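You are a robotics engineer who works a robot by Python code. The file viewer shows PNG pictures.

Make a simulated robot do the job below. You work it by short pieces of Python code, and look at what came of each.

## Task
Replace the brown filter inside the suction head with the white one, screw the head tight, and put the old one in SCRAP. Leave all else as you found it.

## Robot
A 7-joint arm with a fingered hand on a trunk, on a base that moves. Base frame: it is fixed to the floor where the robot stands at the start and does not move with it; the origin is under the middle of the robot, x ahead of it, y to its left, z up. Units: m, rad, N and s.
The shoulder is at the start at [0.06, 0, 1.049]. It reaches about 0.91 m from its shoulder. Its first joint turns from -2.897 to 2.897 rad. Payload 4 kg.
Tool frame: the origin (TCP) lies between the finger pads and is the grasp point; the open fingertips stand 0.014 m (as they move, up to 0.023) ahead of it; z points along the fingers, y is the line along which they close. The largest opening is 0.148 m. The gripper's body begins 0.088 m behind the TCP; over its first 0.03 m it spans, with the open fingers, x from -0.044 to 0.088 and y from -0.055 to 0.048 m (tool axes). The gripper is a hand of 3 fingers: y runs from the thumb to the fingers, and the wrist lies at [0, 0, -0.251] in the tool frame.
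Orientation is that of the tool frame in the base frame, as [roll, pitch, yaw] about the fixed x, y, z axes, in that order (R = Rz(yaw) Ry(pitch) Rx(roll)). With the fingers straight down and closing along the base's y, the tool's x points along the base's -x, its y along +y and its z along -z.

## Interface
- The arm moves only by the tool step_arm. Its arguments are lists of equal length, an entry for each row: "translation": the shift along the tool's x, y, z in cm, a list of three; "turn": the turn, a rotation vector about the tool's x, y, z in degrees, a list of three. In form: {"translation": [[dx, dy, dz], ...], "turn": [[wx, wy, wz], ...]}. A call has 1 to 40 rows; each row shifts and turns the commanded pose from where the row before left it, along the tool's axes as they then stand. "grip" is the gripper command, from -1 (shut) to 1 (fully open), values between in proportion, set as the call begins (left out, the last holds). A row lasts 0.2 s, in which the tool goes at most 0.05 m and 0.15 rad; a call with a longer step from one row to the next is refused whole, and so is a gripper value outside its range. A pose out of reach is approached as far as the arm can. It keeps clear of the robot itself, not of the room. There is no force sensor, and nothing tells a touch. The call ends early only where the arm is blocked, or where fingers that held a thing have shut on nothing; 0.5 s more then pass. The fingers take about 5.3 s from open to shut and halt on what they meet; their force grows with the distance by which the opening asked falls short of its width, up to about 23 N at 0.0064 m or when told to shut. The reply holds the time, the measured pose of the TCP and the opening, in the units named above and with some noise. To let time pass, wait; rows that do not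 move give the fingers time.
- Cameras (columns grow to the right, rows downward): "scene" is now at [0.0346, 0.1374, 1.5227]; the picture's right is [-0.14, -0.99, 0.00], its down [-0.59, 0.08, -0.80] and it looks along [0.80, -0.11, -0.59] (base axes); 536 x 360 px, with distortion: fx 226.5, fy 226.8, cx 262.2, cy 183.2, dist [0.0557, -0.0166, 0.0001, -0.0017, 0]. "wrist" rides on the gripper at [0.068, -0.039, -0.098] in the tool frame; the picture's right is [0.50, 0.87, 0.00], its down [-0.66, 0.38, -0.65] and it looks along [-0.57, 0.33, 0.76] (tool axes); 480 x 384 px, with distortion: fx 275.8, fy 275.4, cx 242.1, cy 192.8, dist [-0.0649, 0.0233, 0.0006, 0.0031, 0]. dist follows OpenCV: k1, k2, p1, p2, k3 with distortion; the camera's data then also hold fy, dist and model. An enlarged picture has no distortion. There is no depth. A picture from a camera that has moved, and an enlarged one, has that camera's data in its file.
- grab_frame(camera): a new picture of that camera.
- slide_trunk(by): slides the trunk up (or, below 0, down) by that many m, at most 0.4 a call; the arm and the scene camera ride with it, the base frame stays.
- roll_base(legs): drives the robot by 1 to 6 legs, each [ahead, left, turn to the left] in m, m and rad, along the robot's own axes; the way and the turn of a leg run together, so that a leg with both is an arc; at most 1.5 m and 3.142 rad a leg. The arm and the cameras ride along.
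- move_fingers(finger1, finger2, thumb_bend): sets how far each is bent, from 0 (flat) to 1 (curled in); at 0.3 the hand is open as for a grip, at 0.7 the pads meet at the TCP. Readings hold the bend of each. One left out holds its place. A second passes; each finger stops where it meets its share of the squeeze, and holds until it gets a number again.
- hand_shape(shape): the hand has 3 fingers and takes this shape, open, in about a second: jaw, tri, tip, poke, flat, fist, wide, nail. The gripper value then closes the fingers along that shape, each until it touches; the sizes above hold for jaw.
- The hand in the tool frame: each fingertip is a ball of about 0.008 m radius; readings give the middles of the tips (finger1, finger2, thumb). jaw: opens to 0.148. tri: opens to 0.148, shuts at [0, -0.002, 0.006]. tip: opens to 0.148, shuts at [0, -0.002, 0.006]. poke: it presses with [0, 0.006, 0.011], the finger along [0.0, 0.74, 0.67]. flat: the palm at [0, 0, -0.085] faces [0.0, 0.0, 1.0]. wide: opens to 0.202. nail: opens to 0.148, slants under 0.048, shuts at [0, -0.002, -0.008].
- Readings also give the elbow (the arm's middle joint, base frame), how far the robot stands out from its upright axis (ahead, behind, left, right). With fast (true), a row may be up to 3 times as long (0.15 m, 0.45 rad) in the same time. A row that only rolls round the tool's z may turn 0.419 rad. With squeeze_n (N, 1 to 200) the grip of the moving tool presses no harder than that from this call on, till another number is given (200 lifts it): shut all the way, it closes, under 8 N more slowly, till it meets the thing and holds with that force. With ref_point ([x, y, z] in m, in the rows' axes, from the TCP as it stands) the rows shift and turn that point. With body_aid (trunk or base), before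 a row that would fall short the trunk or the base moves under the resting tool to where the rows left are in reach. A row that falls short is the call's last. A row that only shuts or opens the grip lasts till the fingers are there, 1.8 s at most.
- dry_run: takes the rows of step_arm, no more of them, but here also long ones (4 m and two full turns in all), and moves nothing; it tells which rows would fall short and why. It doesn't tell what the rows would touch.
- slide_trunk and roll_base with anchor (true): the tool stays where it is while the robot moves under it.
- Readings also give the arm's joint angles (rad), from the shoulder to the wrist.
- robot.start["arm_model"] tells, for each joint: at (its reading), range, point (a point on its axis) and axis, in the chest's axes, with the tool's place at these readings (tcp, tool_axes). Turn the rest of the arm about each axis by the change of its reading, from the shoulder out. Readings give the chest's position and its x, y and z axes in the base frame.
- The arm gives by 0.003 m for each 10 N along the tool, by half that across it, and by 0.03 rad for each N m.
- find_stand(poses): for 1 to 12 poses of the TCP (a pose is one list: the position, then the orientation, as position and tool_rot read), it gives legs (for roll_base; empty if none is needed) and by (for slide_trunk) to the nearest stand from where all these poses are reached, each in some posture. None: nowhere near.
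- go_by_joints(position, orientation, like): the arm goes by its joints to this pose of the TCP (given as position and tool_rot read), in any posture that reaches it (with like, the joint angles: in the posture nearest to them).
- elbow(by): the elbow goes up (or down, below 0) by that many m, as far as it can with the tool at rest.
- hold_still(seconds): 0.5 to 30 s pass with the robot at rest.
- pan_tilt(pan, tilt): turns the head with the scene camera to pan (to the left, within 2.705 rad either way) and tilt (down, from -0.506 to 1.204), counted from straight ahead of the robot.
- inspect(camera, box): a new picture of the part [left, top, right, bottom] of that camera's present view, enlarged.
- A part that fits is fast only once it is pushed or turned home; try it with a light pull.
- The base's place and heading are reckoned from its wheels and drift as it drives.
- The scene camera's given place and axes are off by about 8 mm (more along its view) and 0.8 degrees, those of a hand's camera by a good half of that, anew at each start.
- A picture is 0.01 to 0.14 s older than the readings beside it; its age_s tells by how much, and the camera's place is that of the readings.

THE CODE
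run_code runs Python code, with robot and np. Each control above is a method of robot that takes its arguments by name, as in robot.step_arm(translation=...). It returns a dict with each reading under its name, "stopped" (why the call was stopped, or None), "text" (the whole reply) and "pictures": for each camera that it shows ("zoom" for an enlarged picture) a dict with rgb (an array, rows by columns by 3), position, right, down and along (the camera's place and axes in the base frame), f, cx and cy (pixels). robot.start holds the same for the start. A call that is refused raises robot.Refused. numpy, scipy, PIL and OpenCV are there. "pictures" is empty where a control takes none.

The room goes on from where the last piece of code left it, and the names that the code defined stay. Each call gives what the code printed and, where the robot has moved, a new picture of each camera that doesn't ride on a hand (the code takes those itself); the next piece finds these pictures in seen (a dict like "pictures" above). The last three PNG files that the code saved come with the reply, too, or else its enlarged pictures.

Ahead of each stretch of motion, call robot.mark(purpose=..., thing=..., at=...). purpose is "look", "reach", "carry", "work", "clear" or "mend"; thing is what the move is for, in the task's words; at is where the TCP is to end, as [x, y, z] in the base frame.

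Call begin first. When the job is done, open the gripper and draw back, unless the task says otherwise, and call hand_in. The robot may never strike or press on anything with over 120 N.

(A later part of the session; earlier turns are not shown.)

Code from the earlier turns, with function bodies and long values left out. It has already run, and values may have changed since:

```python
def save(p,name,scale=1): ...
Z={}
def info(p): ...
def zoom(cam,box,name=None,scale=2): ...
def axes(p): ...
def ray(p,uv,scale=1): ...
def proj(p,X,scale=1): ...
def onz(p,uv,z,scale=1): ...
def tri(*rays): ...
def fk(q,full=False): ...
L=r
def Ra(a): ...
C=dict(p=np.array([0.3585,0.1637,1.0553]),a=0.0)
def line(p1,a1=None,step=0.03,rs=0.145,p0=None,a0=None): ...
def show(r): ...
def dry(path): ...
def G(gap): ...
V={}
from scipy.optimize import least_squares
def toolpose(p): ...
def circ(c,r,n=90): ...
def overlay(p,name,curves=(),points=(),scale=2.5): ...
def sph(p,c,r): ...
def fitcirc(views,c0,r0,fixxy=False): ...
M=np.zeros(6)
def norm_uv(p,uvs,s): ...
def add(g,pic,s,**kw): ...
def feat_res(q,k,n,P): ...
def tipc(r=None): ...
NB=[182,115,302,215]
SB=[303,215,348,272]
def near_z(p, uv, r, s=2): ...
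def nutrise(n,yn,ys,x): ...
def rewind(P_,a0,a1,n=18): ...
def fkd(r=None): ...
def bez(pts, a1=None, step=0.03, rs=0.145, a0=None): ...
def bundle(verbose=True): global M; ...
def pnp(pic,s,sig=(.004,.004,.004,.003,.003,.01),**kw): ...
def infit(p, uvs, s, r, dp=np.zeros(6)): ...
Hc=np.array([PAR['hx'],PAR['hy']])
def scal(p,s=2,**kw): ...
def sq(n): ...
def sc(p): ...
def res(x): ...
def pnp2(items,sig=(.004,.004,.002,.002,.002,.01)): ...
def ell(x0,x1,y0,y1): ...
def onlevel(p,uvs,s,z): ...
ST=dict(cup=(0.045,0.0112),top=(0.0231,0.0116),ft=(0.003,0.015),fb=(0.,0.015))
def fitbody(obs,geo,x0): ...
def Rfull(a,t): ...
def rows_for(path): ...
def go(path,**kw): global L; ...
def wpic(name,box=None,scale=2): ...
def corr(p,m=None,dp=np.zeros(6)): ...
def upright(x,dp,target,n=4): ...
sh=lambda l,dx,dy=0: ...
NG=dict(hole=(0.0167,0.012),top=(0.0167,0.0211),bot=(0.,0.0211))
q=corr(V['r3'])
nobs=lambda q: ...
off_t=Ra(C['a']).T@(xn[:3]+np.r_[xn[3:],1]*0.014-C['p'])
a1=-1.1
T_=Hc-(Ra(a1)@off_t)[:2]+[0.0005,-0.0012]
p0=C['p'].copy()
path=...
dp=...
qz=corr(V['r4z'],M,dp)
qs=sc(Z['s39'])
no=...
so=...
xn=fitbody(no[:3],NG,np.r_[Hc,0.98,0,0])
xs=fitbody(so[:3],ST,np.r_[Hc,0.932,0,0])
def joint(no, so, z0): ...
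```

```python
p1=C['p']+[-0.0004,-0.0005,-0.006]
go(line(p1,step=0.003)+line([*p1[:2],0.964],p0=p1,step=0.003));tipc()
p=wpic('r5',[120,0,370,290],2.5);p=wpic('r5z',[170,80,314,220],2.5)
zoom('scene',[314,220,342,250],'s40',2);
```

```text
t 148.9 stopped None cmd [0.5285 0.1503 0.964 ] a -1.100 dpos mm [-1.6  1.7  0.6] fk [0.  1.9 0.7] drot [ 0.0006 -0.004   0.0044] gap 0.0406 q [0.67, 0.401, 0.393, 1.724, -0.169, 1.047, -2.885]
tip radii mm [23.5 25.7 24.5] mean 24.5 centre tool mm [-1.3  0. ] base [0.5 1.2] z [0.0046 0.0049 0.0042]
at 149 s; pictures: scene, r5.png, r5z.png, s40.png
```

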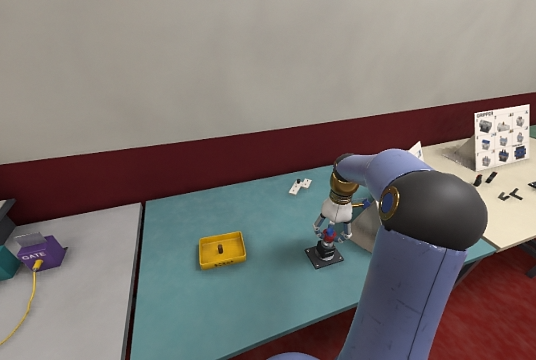

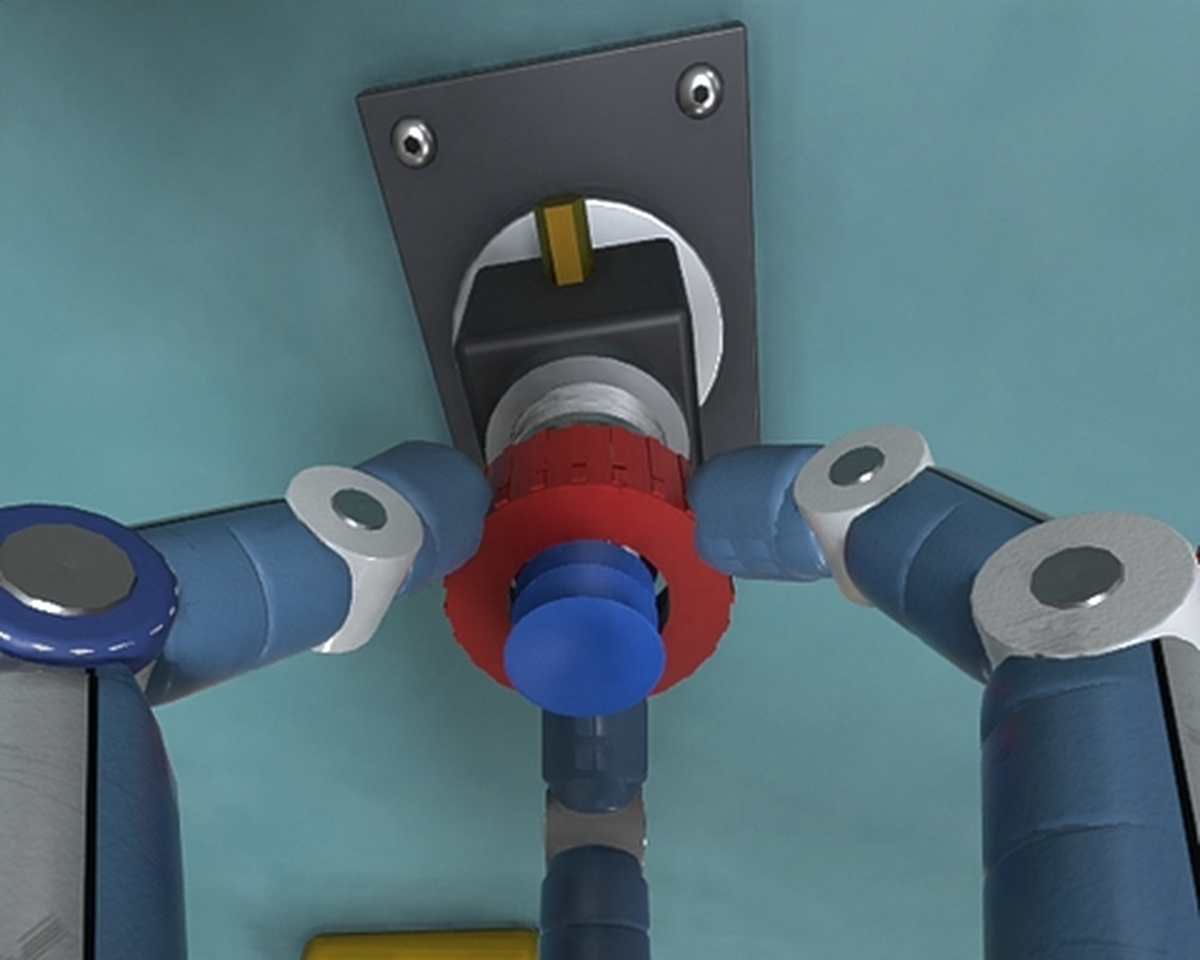

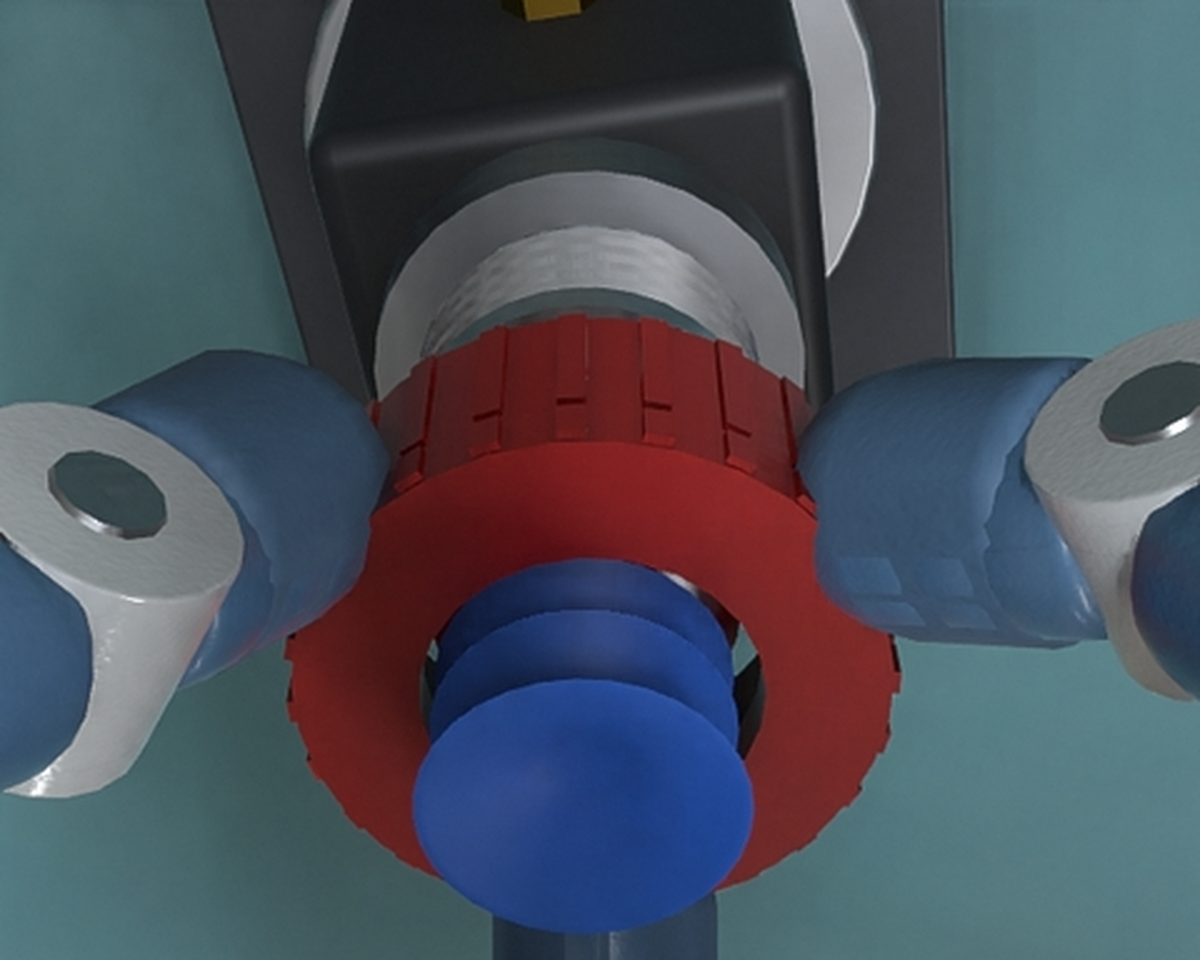

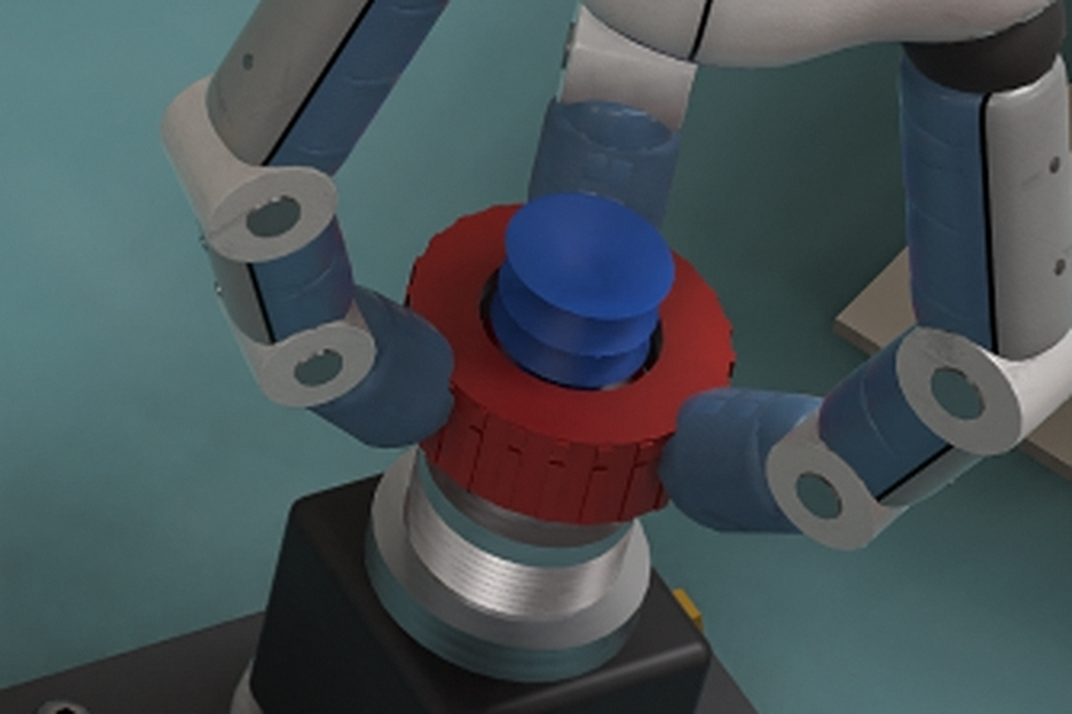

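```python
dp=pnp2([('r5',2.5,dict(sBR=(412,145),sFR=(701,94),cBR=(355,98),cFR=(746,27))),('r5z',2.5,dict(cup=ell(413,754,678,933)))],sig=(.004,.004,.002,.004,.004,.01))
qz=corr(V['r5z'],M,dp)
no=[(qz,2.5,'hole',[(420,690),(470,598),(593,558),(716,595),(765,688)]),(qz,2.5,'top',[(435,473),(525,446),(605,441),(705,458),(775,490),(890,703),(871,763),(816,835),(741,883),(376,837),(313,769),(291,680)]),(qz,2.5,'bot',[(453,348),(528,325),(613,318),(693,336),(763,368)])]
xn=fitbody(no,NG,np.r_[Hc,0.95,0,0]);e_=xn[:2]+xn[3:]*0.01-Hc;print(e_*1e3)
assert np.abs(e_).max()<0.0015
p1=C['p']+np.r_[-e_,-0.003]
go(line(p1,step=0.002)+line([*p1[:2],0.953],p0=p1,step=0.002))
if fkd()[2]<0.0025: go(line([*p1[:2],0.9425],step=0.002))
tipc()
p=wpic('r6',[120,0,370,290],2.5);p=wpic('r6z',NB,2)
zoom('scene',[314,220,342,250],'s41',2);
```

```text
true-cmd (mm,mrad) [-0.1  2.1  0.7 -0.1 -3.7 -5.4] sd [0.1 0.3 0.3 2.4 1.4 2. ] rms 0.39
base [0.5289 0.1532 0.9478] off mm [-0.5085  0.5397] tilt [-0.0003 -0.0032] res [ 0.2  0.1  0.1  0.4  0.2  0.  -0.1 -0.1 -0.1 -0.1 -0.  -0.   0.   0.  -0.2  0.2  0.1  0.1 -0.1 -0.  -0.2 -0. ]
[-0.5114  0.5077]
t 150.4 stopped None cmd [0.529  0.1498 0.953 ] a -1.100 dpos mm [-1.7  0.1  0.5] fk [-0.8  1.3  1.2] drot [ 0.0006 -0.004   0.0044] gap 0.0407 q [0.668, 0.415, 0.389, 1.738, -0.178, 1.021, -2.882]
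t 151.9 stopped None cmd [0.529  0.1498 0.9425] a -1.100 dpos mm [-0.8  1.3  1.6] fk [-0.3  2.5  1.9] drot [ 0.0006 -0.005   0.0044] gap 0.0402 q [0.665, 0.429, 0.387, 1.751, -0.183, 0.995, -2.876]
tip radii mm [23.5 25.3 24.5] mean 24.4 centre tool mm [-1.1 -0.1] base [0.5 0.9] z [0.0046 0.0035 0.0042]
at 152 s; pictures: scene, r6.png, r6z.png, s41.png
```

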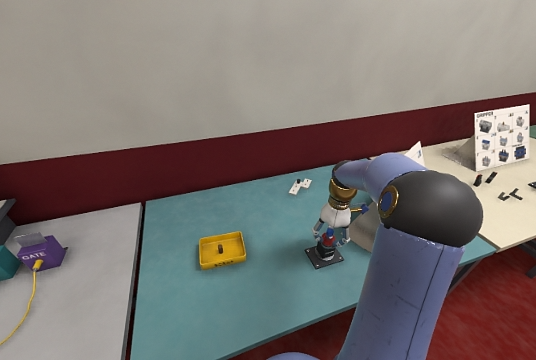

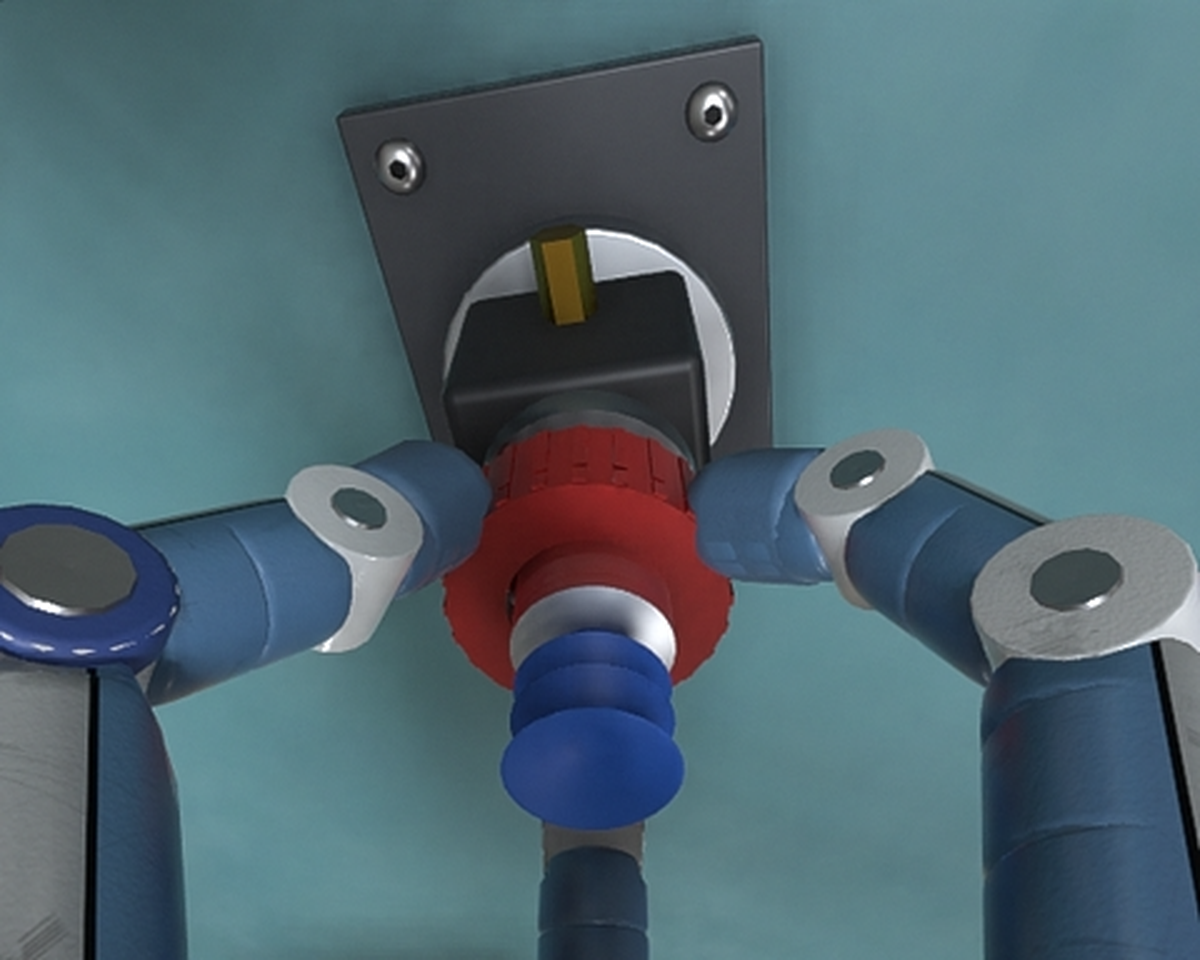

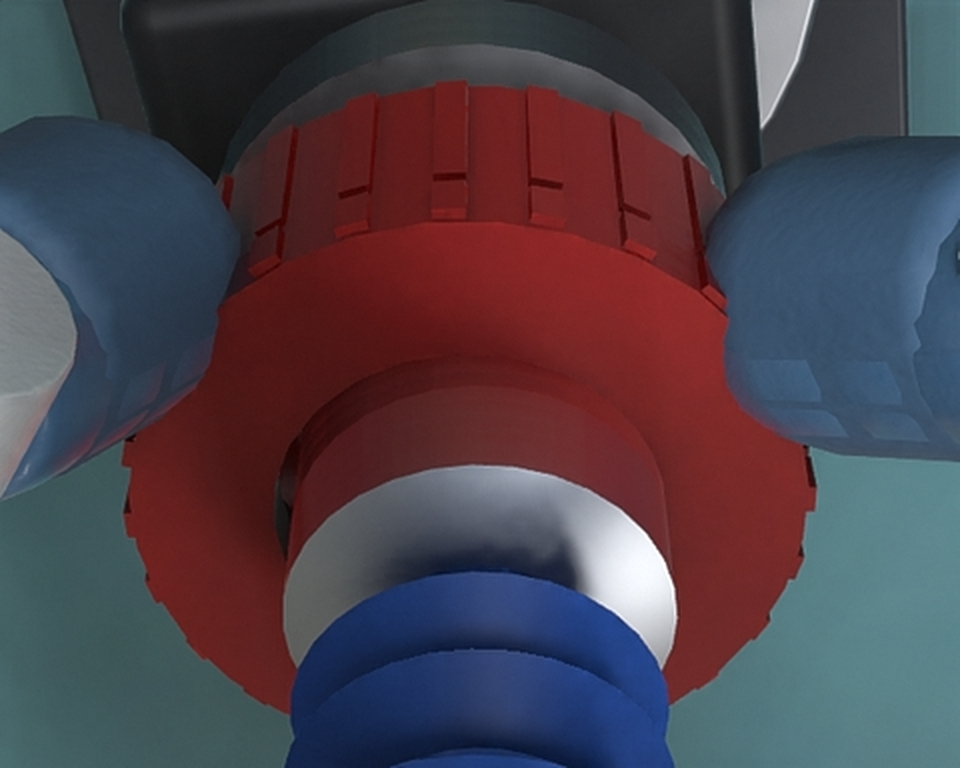

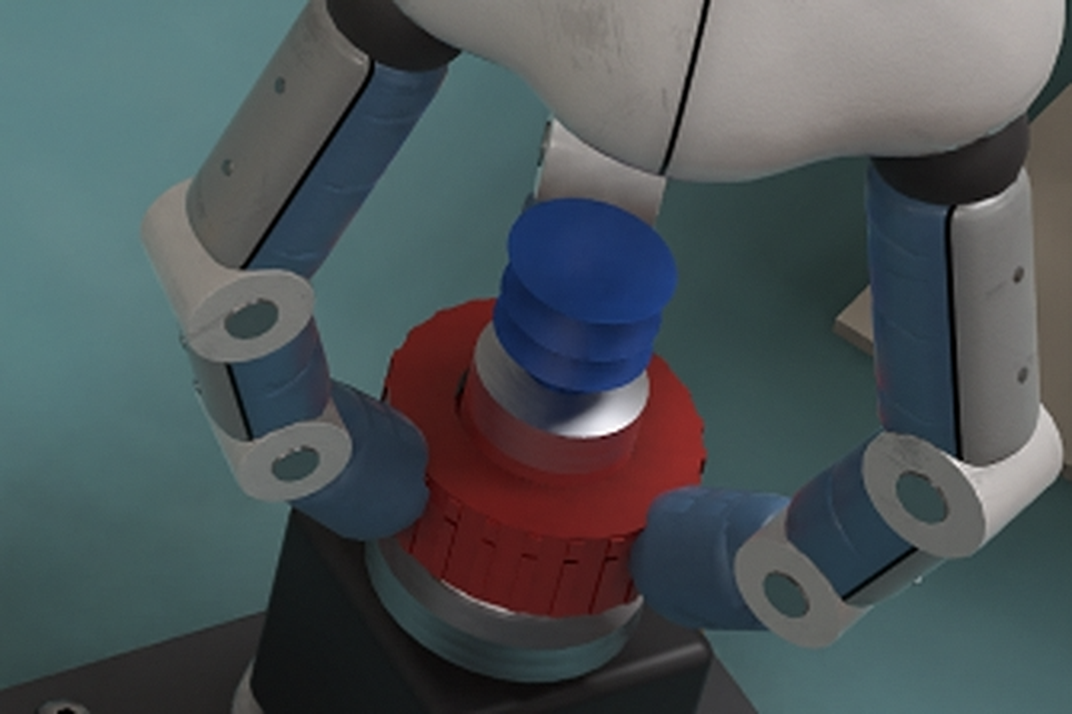

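```python
nutrise('n0',257,587,481);nutrise('n13',244,503,497);nutrise('r6z',222,465,476)
off_t=Ra(C['a']).T@(xn[:3]-V['r5']['cp']-dp[:3]);off_t[2]=0;print(off_t)
cen=C['p']+Ra(C['a'])@off_t;print(cen)
def screw(a1,z1,cen1=None,off=np.zeros(3),rs=0.145):
    c0=C['p']+Ra(C['a'])@off;c1=np.r_[c0[:2] if cen1 is None else cen1,z1];n=int(np.ceil(abs(a1-C['a'])/rs))
    out=[]
    for i in range(1,n+1):
        a_=C['a']+(a1-C['a'])*i/n;out.append((c0+(c1-c0)*i/n-Ra(a_)@off,a_))
    return out
robot.mark(purpose='work',thing='screw the red nut of the suction head tight',at=[*Hc,0.936])
go(screw(1.0,0.9408,[0.5294,0.1510],off_t));tipc()
p=wpic('t1',NB,2)
zoom('scene',SB,'s42',2);
```

```text
n0 0.9363 0.9529 diff -16.7
n13 0.9456 0.9567 diff -11.1
r6z 0.9387 0.9497 diff -11.0
[-0.0009 -0.0001  0.    ]
[0.5295 0.1505 0.9425]
t 155.3 stopped None cmd [0.529  0.1518 0.9408] a 1.000 dpos mm [-0.8  2.6  3.7] fk [-0.8  2.1  2.9] drot [-0.0036 -0.006  -0.0024] gap 0.0405 q [0.337, 0.4, -0.023, 1.761, 0.009, 0.974, -0.935]
tip radii mm [24.4 24.6 24.5] mean 24.5 centre tool mm [-0.1  0. ] base [ 0.1 -0.1] z [0.0038 0.0042 0.0042]
at 155 s; pictures: scene, t1.png, s42.png
```

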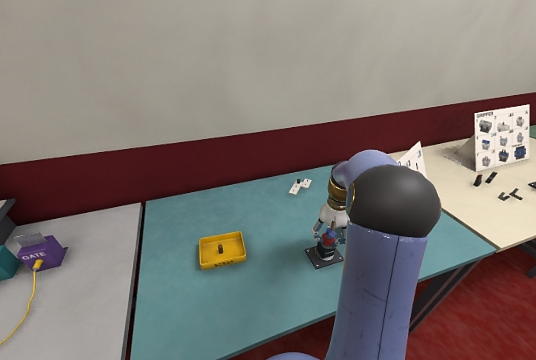

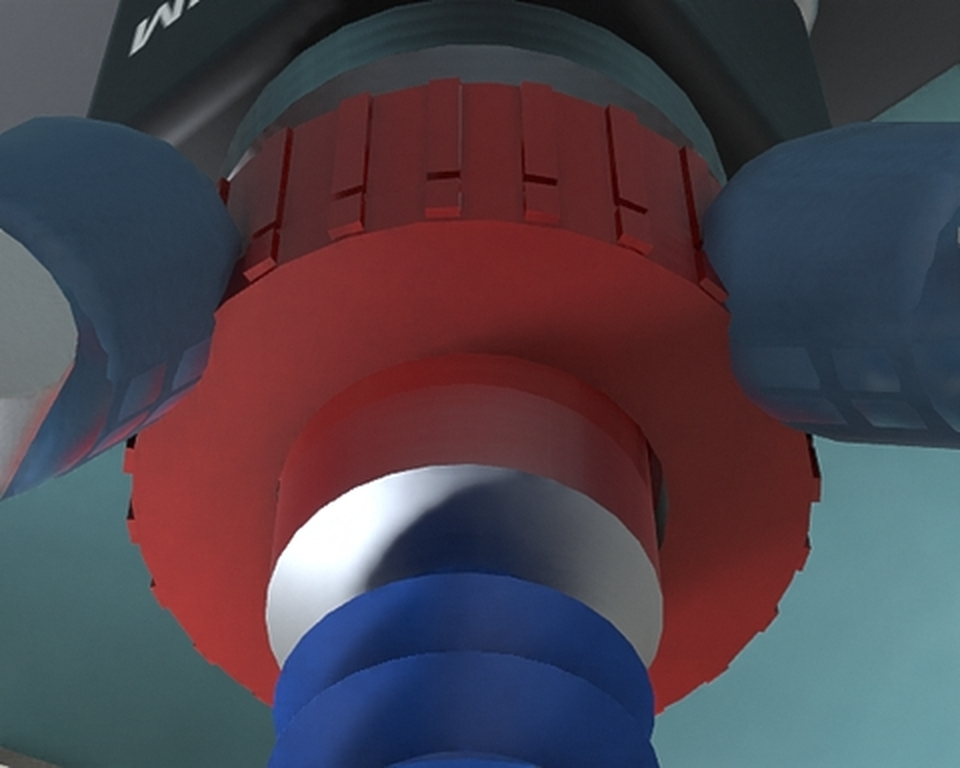

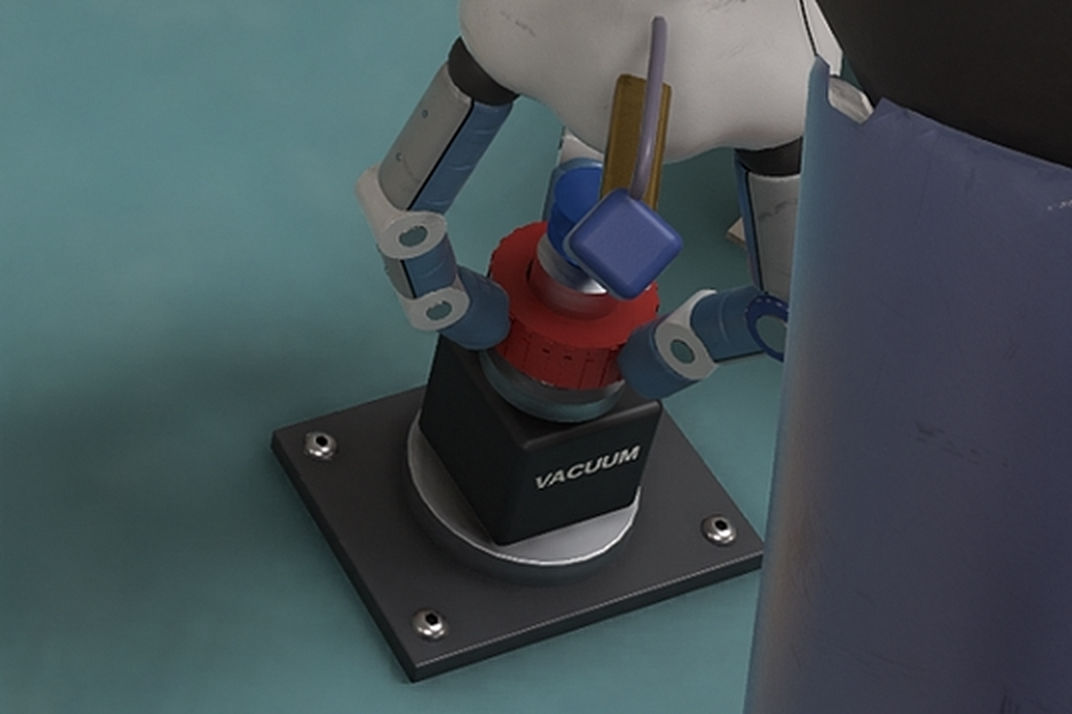

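```python
go(screw(4.8,0.9400,[0.5294,0.1510],off_t));tipc();print(L['elbow'])
p=wpic('t2',NB,2);p=wpic('t2w',[120,0,370,290],2.5)
```

```text
t 161.1 stopped None cmd [0.5293 0.1501 0.94  ] a 4.800 dpos mm [-0.3  0.8  3.7] fk [-0.4  2.   2.9] drot [ 0.0076  0.002  -0.0004] gap 0.0399 q [-0.248, 0.522, -0.801, 1.758, 0.431, 1.037, 2.524]
tip radii mm [23.9 25.2 25.2] mean 24.8 centre tool mm [-0.7 -0.4] base [0.5 0.7] z [0.0035 0.004  0.0048]
[0.2928, 0.3327, 1.3255]
at 161 s; pictures: scene, t2.png, t2w.png
```

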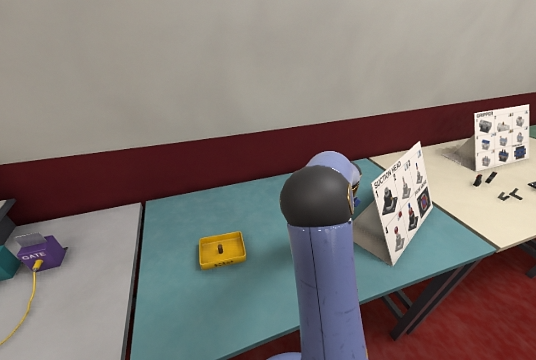

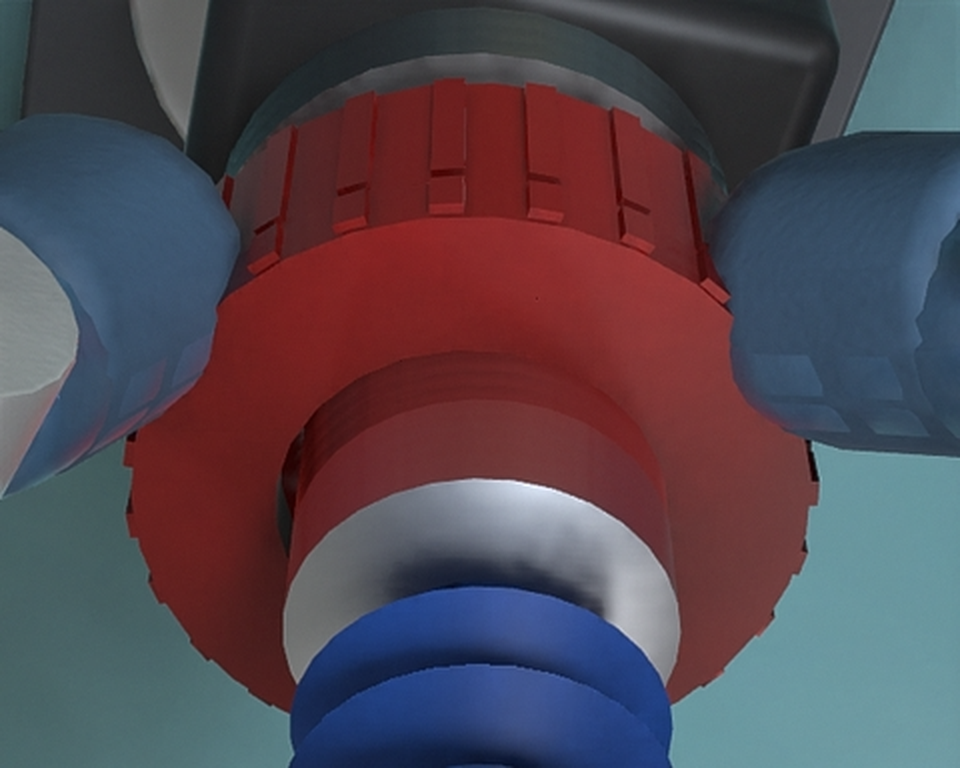

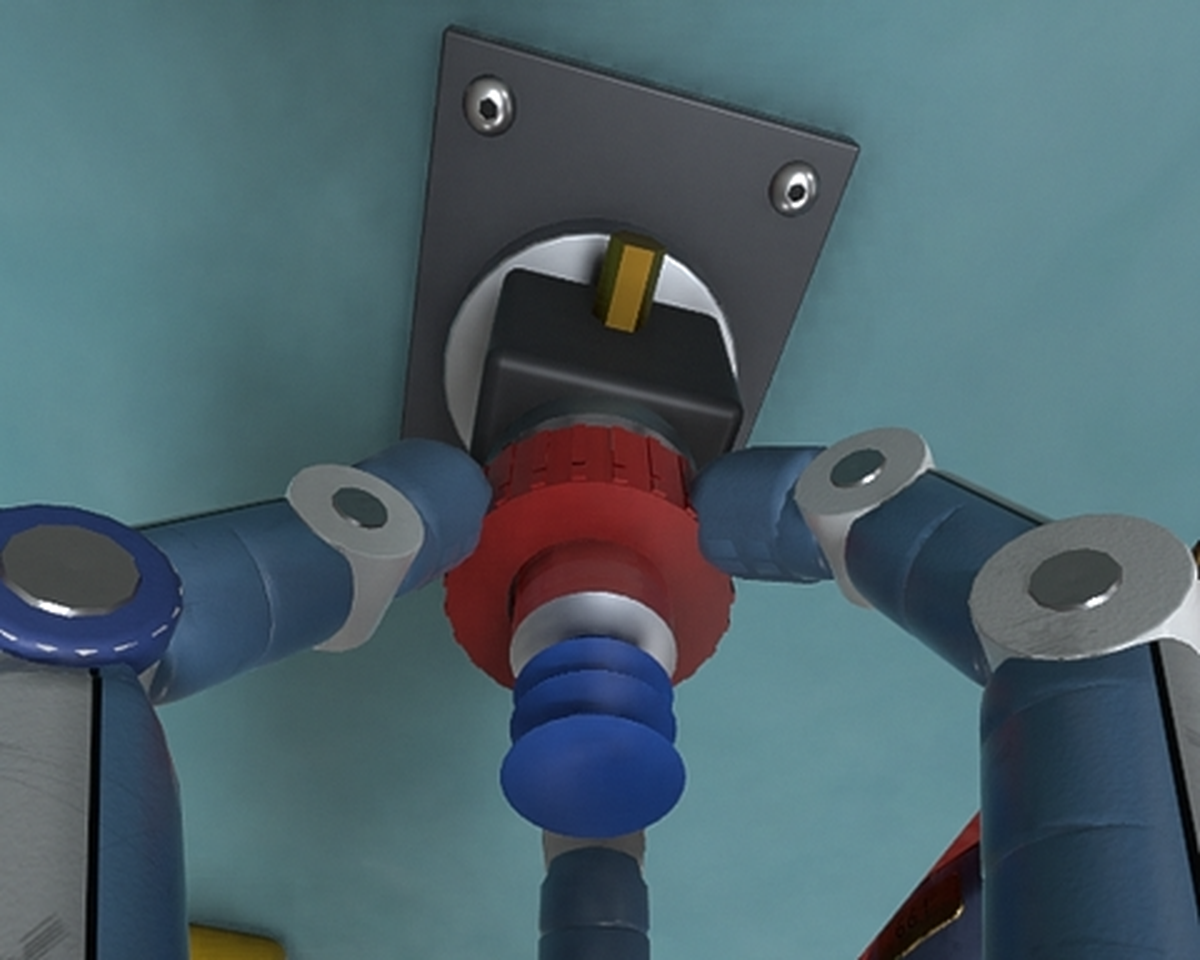

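```python
nutrise('t2',218,478,477)
AX=np.array([0.5296,0.1512])
def stroke(z0,a0,a1,n=22):
    dz=0.0015*(a1-a0)/(2*np.pi)
    rows=[(np.r_[AX,z0],a0)]*2+[(np.r_[AX,z0-dz/2],a0+0.14)]
    rows+=[(np.r_[AX,z0-dz/2],a0+0.14+(a1-a0-0.28)*i/n) for i in range(1,n+1)]+[(np.r_[AX,z0-dz],a1)]
    return rows
def back(z,a1):
    P_=np.r_[AX,z]
    go([(C['p'],C['a']),(P_,C['a']-0.1)]+rewind(P_,C['a']-0.1,a1),grip=G(0.058))
back(0.9390,-1.0)
p=wpic('t3',NB,2)
go(stroke(0.9390,-1.0,5.1),grip=-1);tipc()
p=wpic('t4',NB,2)
```

```text
t2 0.9367 0.9491 diff -12.4
t 166.4 stopped None cmd [0.5296 0.1512 0.939 ] a -1.000 dpos mm [-0.7  1.5  1.8] fk [0.2 3.2 1.5] drot [-0.0006 -0.001  -0.0016] gap 0.058 q [0.672, 0.44, 0.407, 1.752, -0.202, 0.991, -2.761]
t 173.0 stopped None cmd [0.5296 0.1512 0.9375] a 5.100 dpos mm [0.2 3.5 1.1] fk [0.5 2.5 0.4] drot [ 0.0056 -0.002   0.0016] gap 0.0357 q [-0.291, 0.555, -0.862, 1.761, 0.482, 1.045, 2.787]
tip radii mm [24.9 24.3 24.6] mean 24.6 centre tool mm [ 0.3 -0. ] base [-0.1 -0.3] z [0.0057 0.0043 0.0046]
at 173 s; pictures: scene, t3.png, t4.png
```

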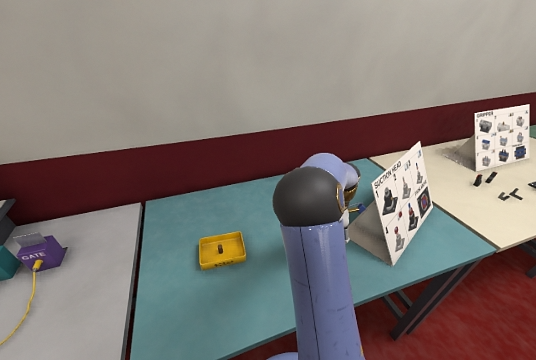

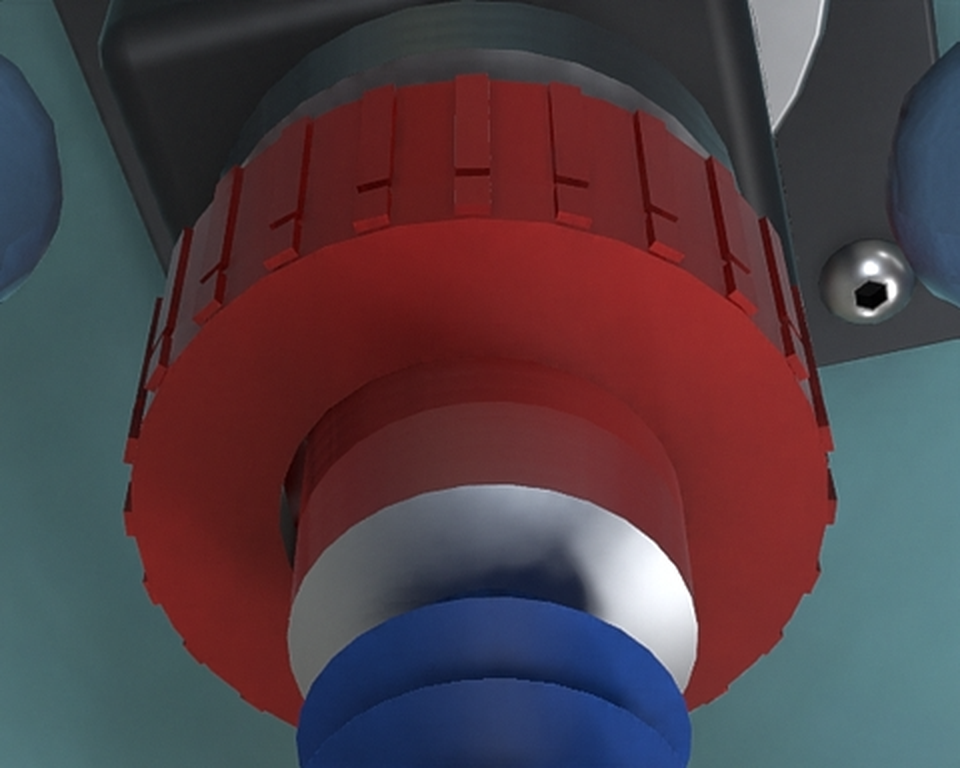

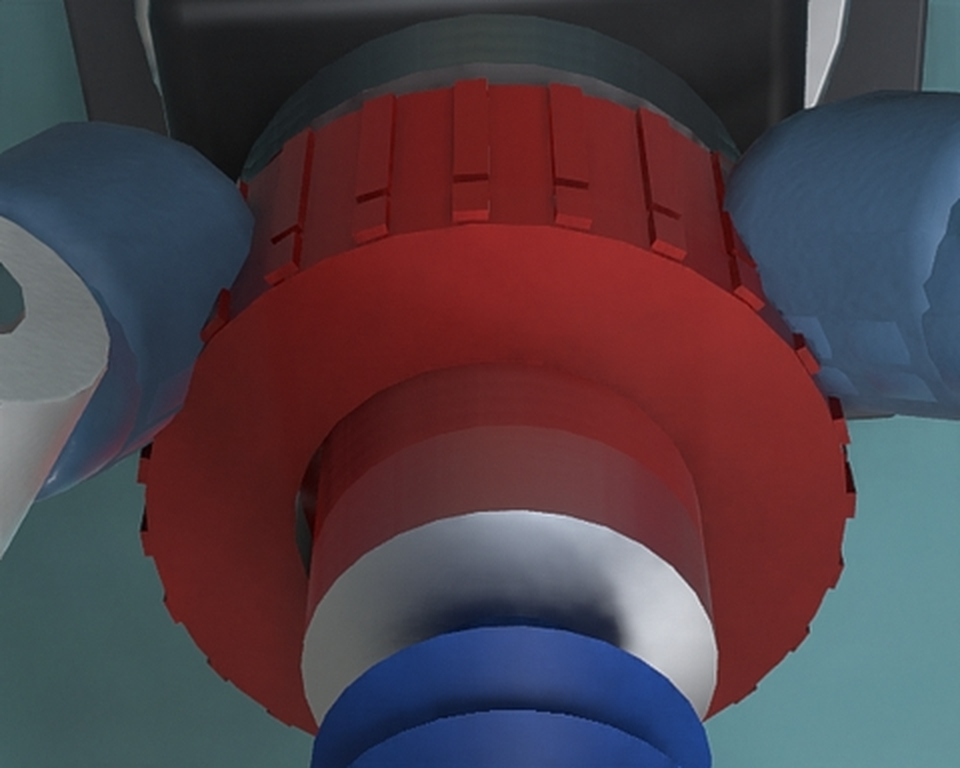

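```python
nutrise('t3',220,484,486);nutrise('t4',224,510,505)
AX=np.array([0.5296,0.1507])
back(0.9360,-1.05)
p=wpic('t5',NB,2)
go(stroke(0.9360,-1.05,5.15),grip=-1);tipc()
p=wpic('t6',NB,2)
```

```text
t3 0.9374 0.9498 diff -12.4
t4 0.9363 0.9506 diff -14.3
t 178.4 stopped None cmd [0.5296 0.1507 0.936 ] a -1.050 dpos mm [-1.6  2.3  1.5] fk [-0.9  2.7  1.9] drot [ 0.0006  0.002  -0.0026] gap 0.0588 q [0.691, 0.445, 0.428, 1.758, -0.216, 0.986, -2.801]
t 185.3 stopped None cmd [0.5296 0.1507 0.9345] a 5.150 dpos mm [0.6 1.9 1.4] fk [-0.1  2.8  1.2] drot [0.0016 0.     0.0046] gap 0.0372 q [-0.281, 0.555, -0.85, 1.763, 0.478, 1.04, 2.84]
tip radii mm [24.8 24.7 24.7] mean 24.7 centre tool mm [0.1 0. ] base [-0.1 -0.1] z [0.0047 0.0057 0.0055]
at 185 s; pictures: scene, t5.png, t6.png
```

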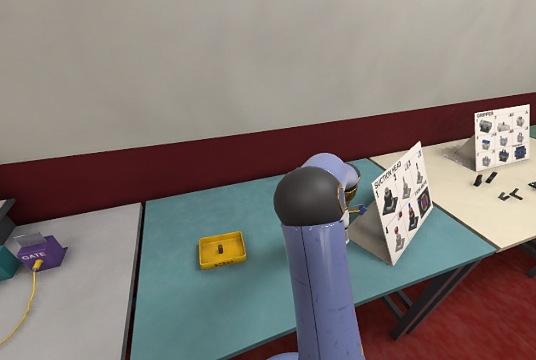

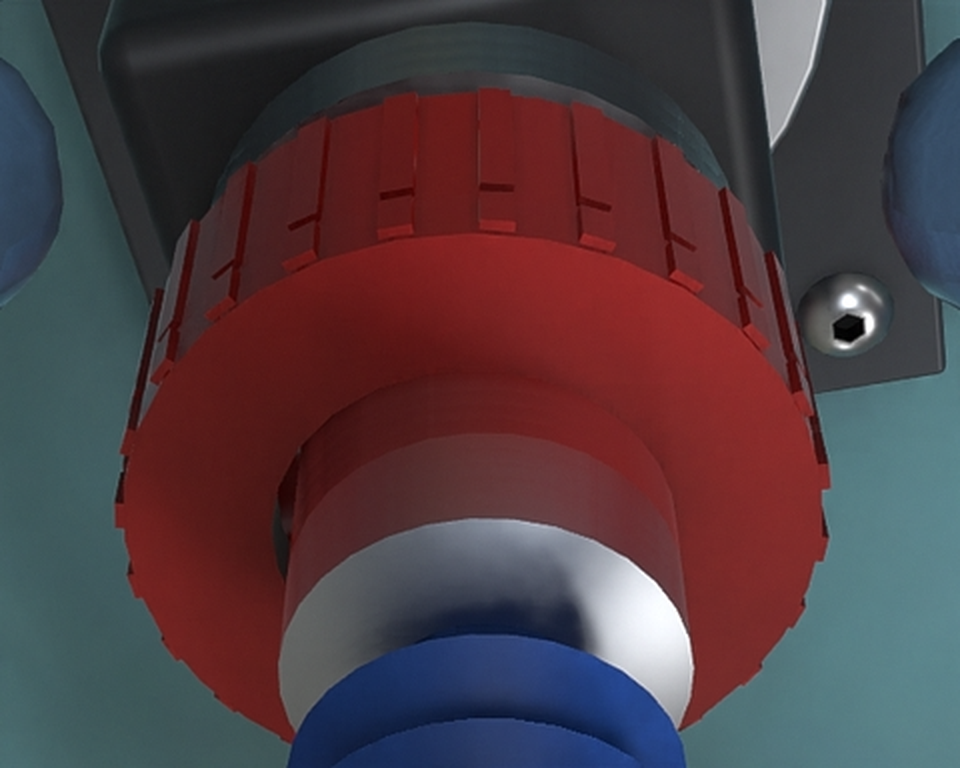

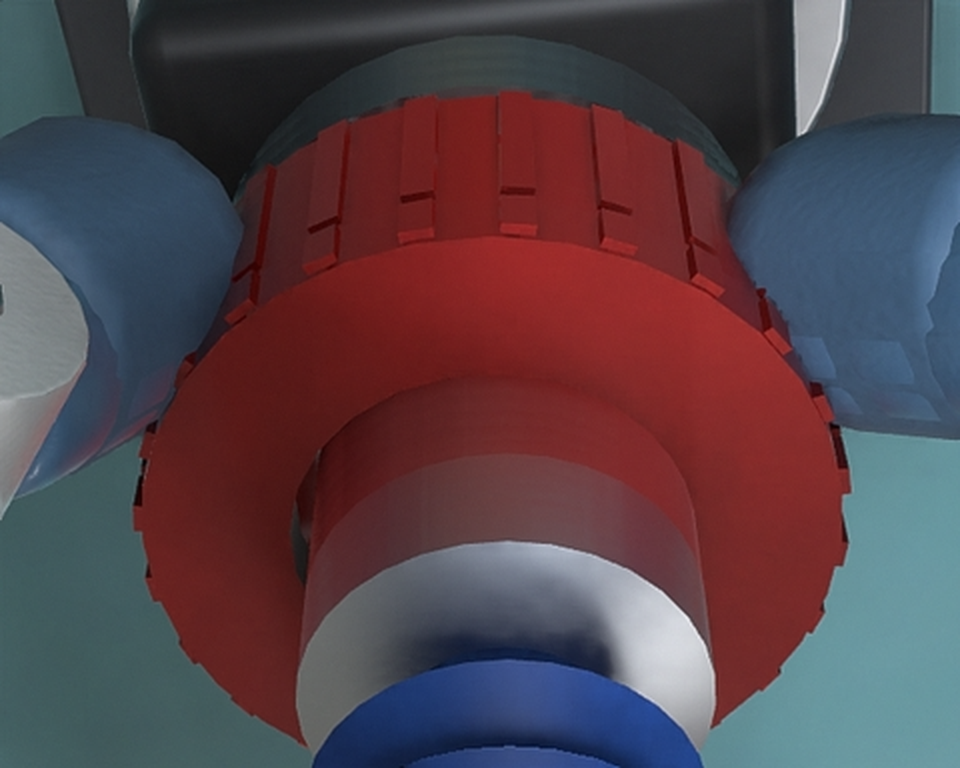

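```python
nutrise('t5',234,518,480);nutrise('t6',238,541,500)
back(0.9342,-1.1)
p=wpic('t7',NB,2)
go(stroke(0.9342,-1.1,4.2,n=19),grip=-1);tipc()
p=wpic('t8',NB,2)
go(line(C['p']-[0,0,0.0002],5.15,rs=0.12));tipc()
p=wpic('t9',NB,2)
```

```text
t5 0.9351 0.9492 diff -14.1
t6 0.9340 0.9496 diff -15.7
t 190.6 stopped None cmd [0.5296 0.1507 0.9342] a -1.100 dpos mm [-0.7  1.9  2.8] fk [-1.5  2.1  1.6] drot [ 0.0016  0.002  -0.0056] gap 0.0575 q [0.716, 0.45, 0.459, 1.765, -0.236, 0.979, -2.84]
t 196.7 stopped None cmd [0.5296 0.1507 0.9329] a 4.200 dpos mm [-1.1  1.9  2. ] fk [-0.1  2.2  1.6] drot [0.0016 0.001  0.0036] gap 0.0375 q [-0.148, 0.496, -0.658, 1.765, 0.356, 0.998, 1.986]
tip radii mm [25.  24.5 25.9] mean 25.1 centre tool mm [ 0.3 -0.8] base [0.8 0.2] z [0.0049 0.005  0.0043]
t 198.8 stopped None cmd [0.5296 0.1507 0.9327] a 5.150 dpos mm [-1.   2.   2.2] fk [-0.5  2.3  0.9] drot [0.0016 0.002  0.0016] gap 0.0364 q [-0.295, 0.569, -0.871, 1.765, 0.496, 1.042, 2.826]
tip radii mm [24.4 24.9 25.9] mean 25.1 centre tool mm [-0.3 -0.8] base [ 0.9 -0.1] z [0.0051 0.0046 0.0043]
at 199 s; pictures: scene, t7.png, t8.png, t9.png
```

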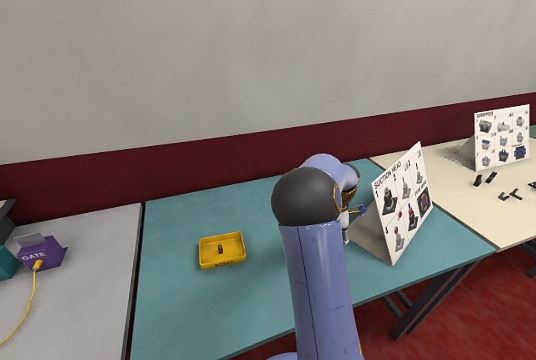

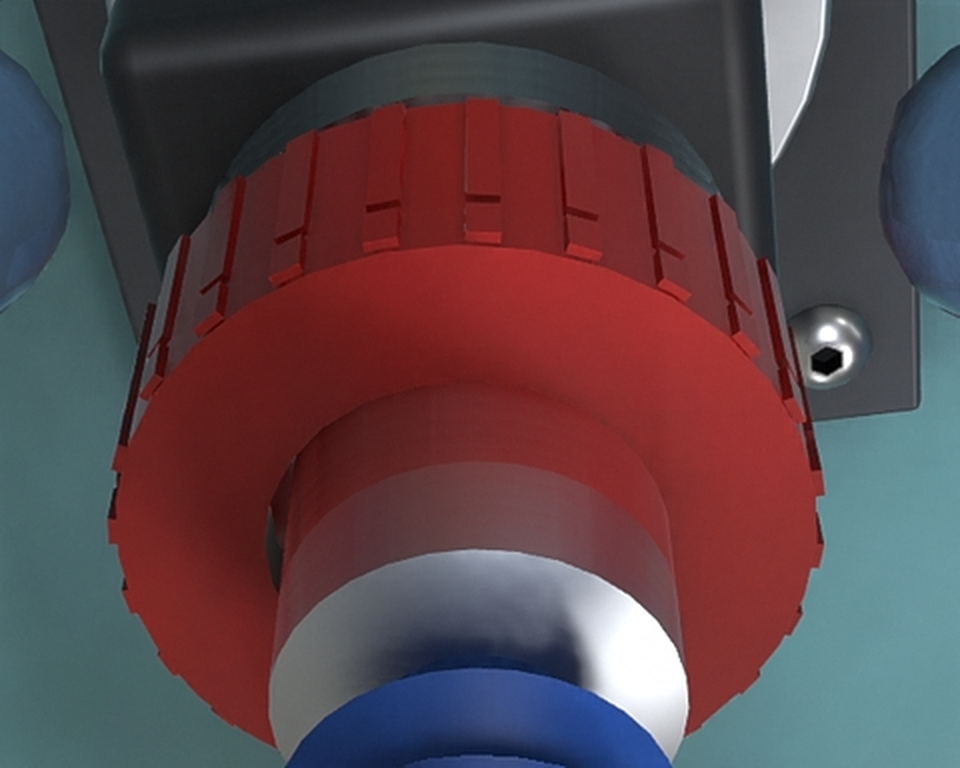

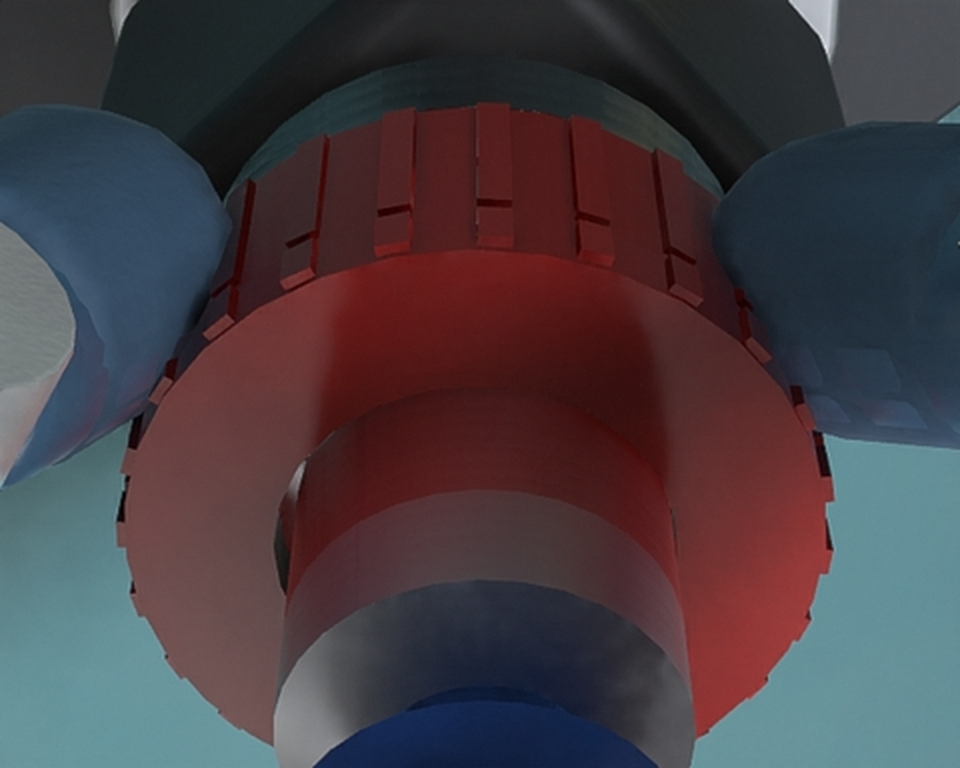

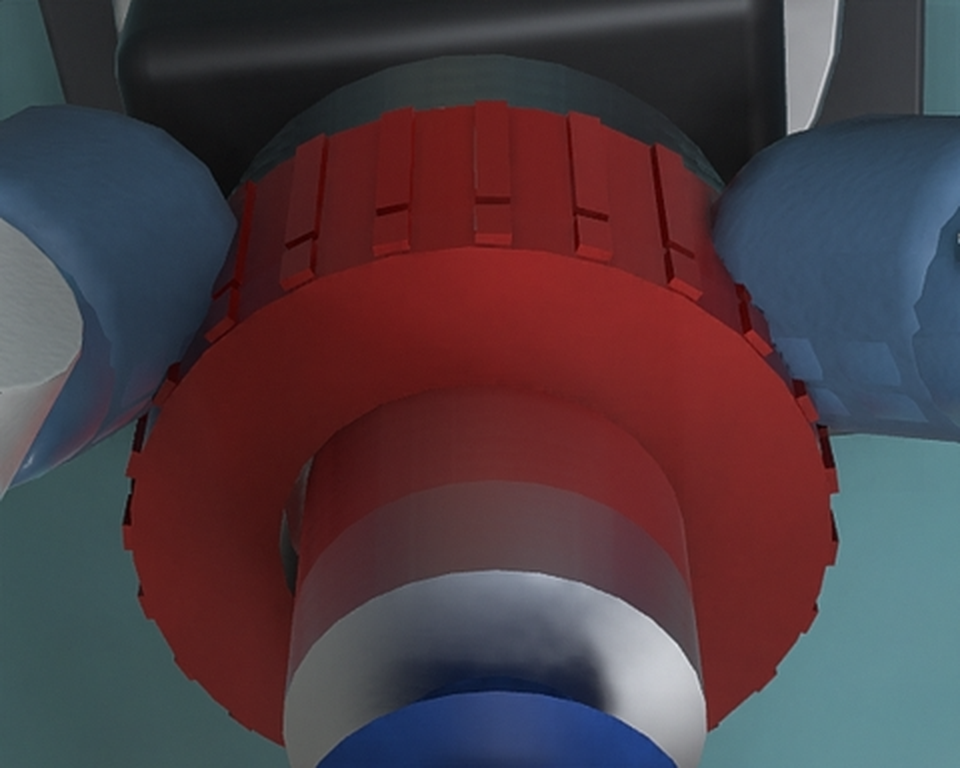

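```python
nutrise('t9',248,570,489)
P_=np.r_[AX,0.9327]
go([(C['p'],C['a'])]+rewind(P_,C['a'],2.6,n=10),grip=G(0.058))
p=wpic('u0',NB,2)
go([(P_,2.6)]*3+line(P_-[0,0,0.0002],3.35,rs=0.11),grip=-1);tipc()
p=wpic('u1',NB,2)
```

```text
t9 0.9333 0.9503 diff -17.0
t 202.4 stopped None cmd [0.5296 0.1507 0.9327] a 2.600 dpos mm [-1.2  1.9  1. ] fk [-0.4  2.6  2.1] drot [-0.0026  0.003   0.0016] gap 0.058 q [0.113, 0.433, -0.309, 1.766, 0.157, 0.962, 0.545]
t 206.7 stopped None cmd [0.5296 0.1507 0.9325] a 3.350 dpos mm [-1.7  1.9  0.8] fk [-1.5  2.6  1.4] drot [ 0.0036  0.002  -0.0004] gap 0.0354 q [-0.003, 0.454, -0.464, 1.768, 0.244, 0.976, 1.223]
tip radii mm [25.2 24.6 24.2] mean 24.7 centre tool mm [0.3 0.5] base [ 0.2 -0.5] z [0.0052 0.0061 0.0053]
at 207 s; pictures: scene, u0.png, u1.png
```

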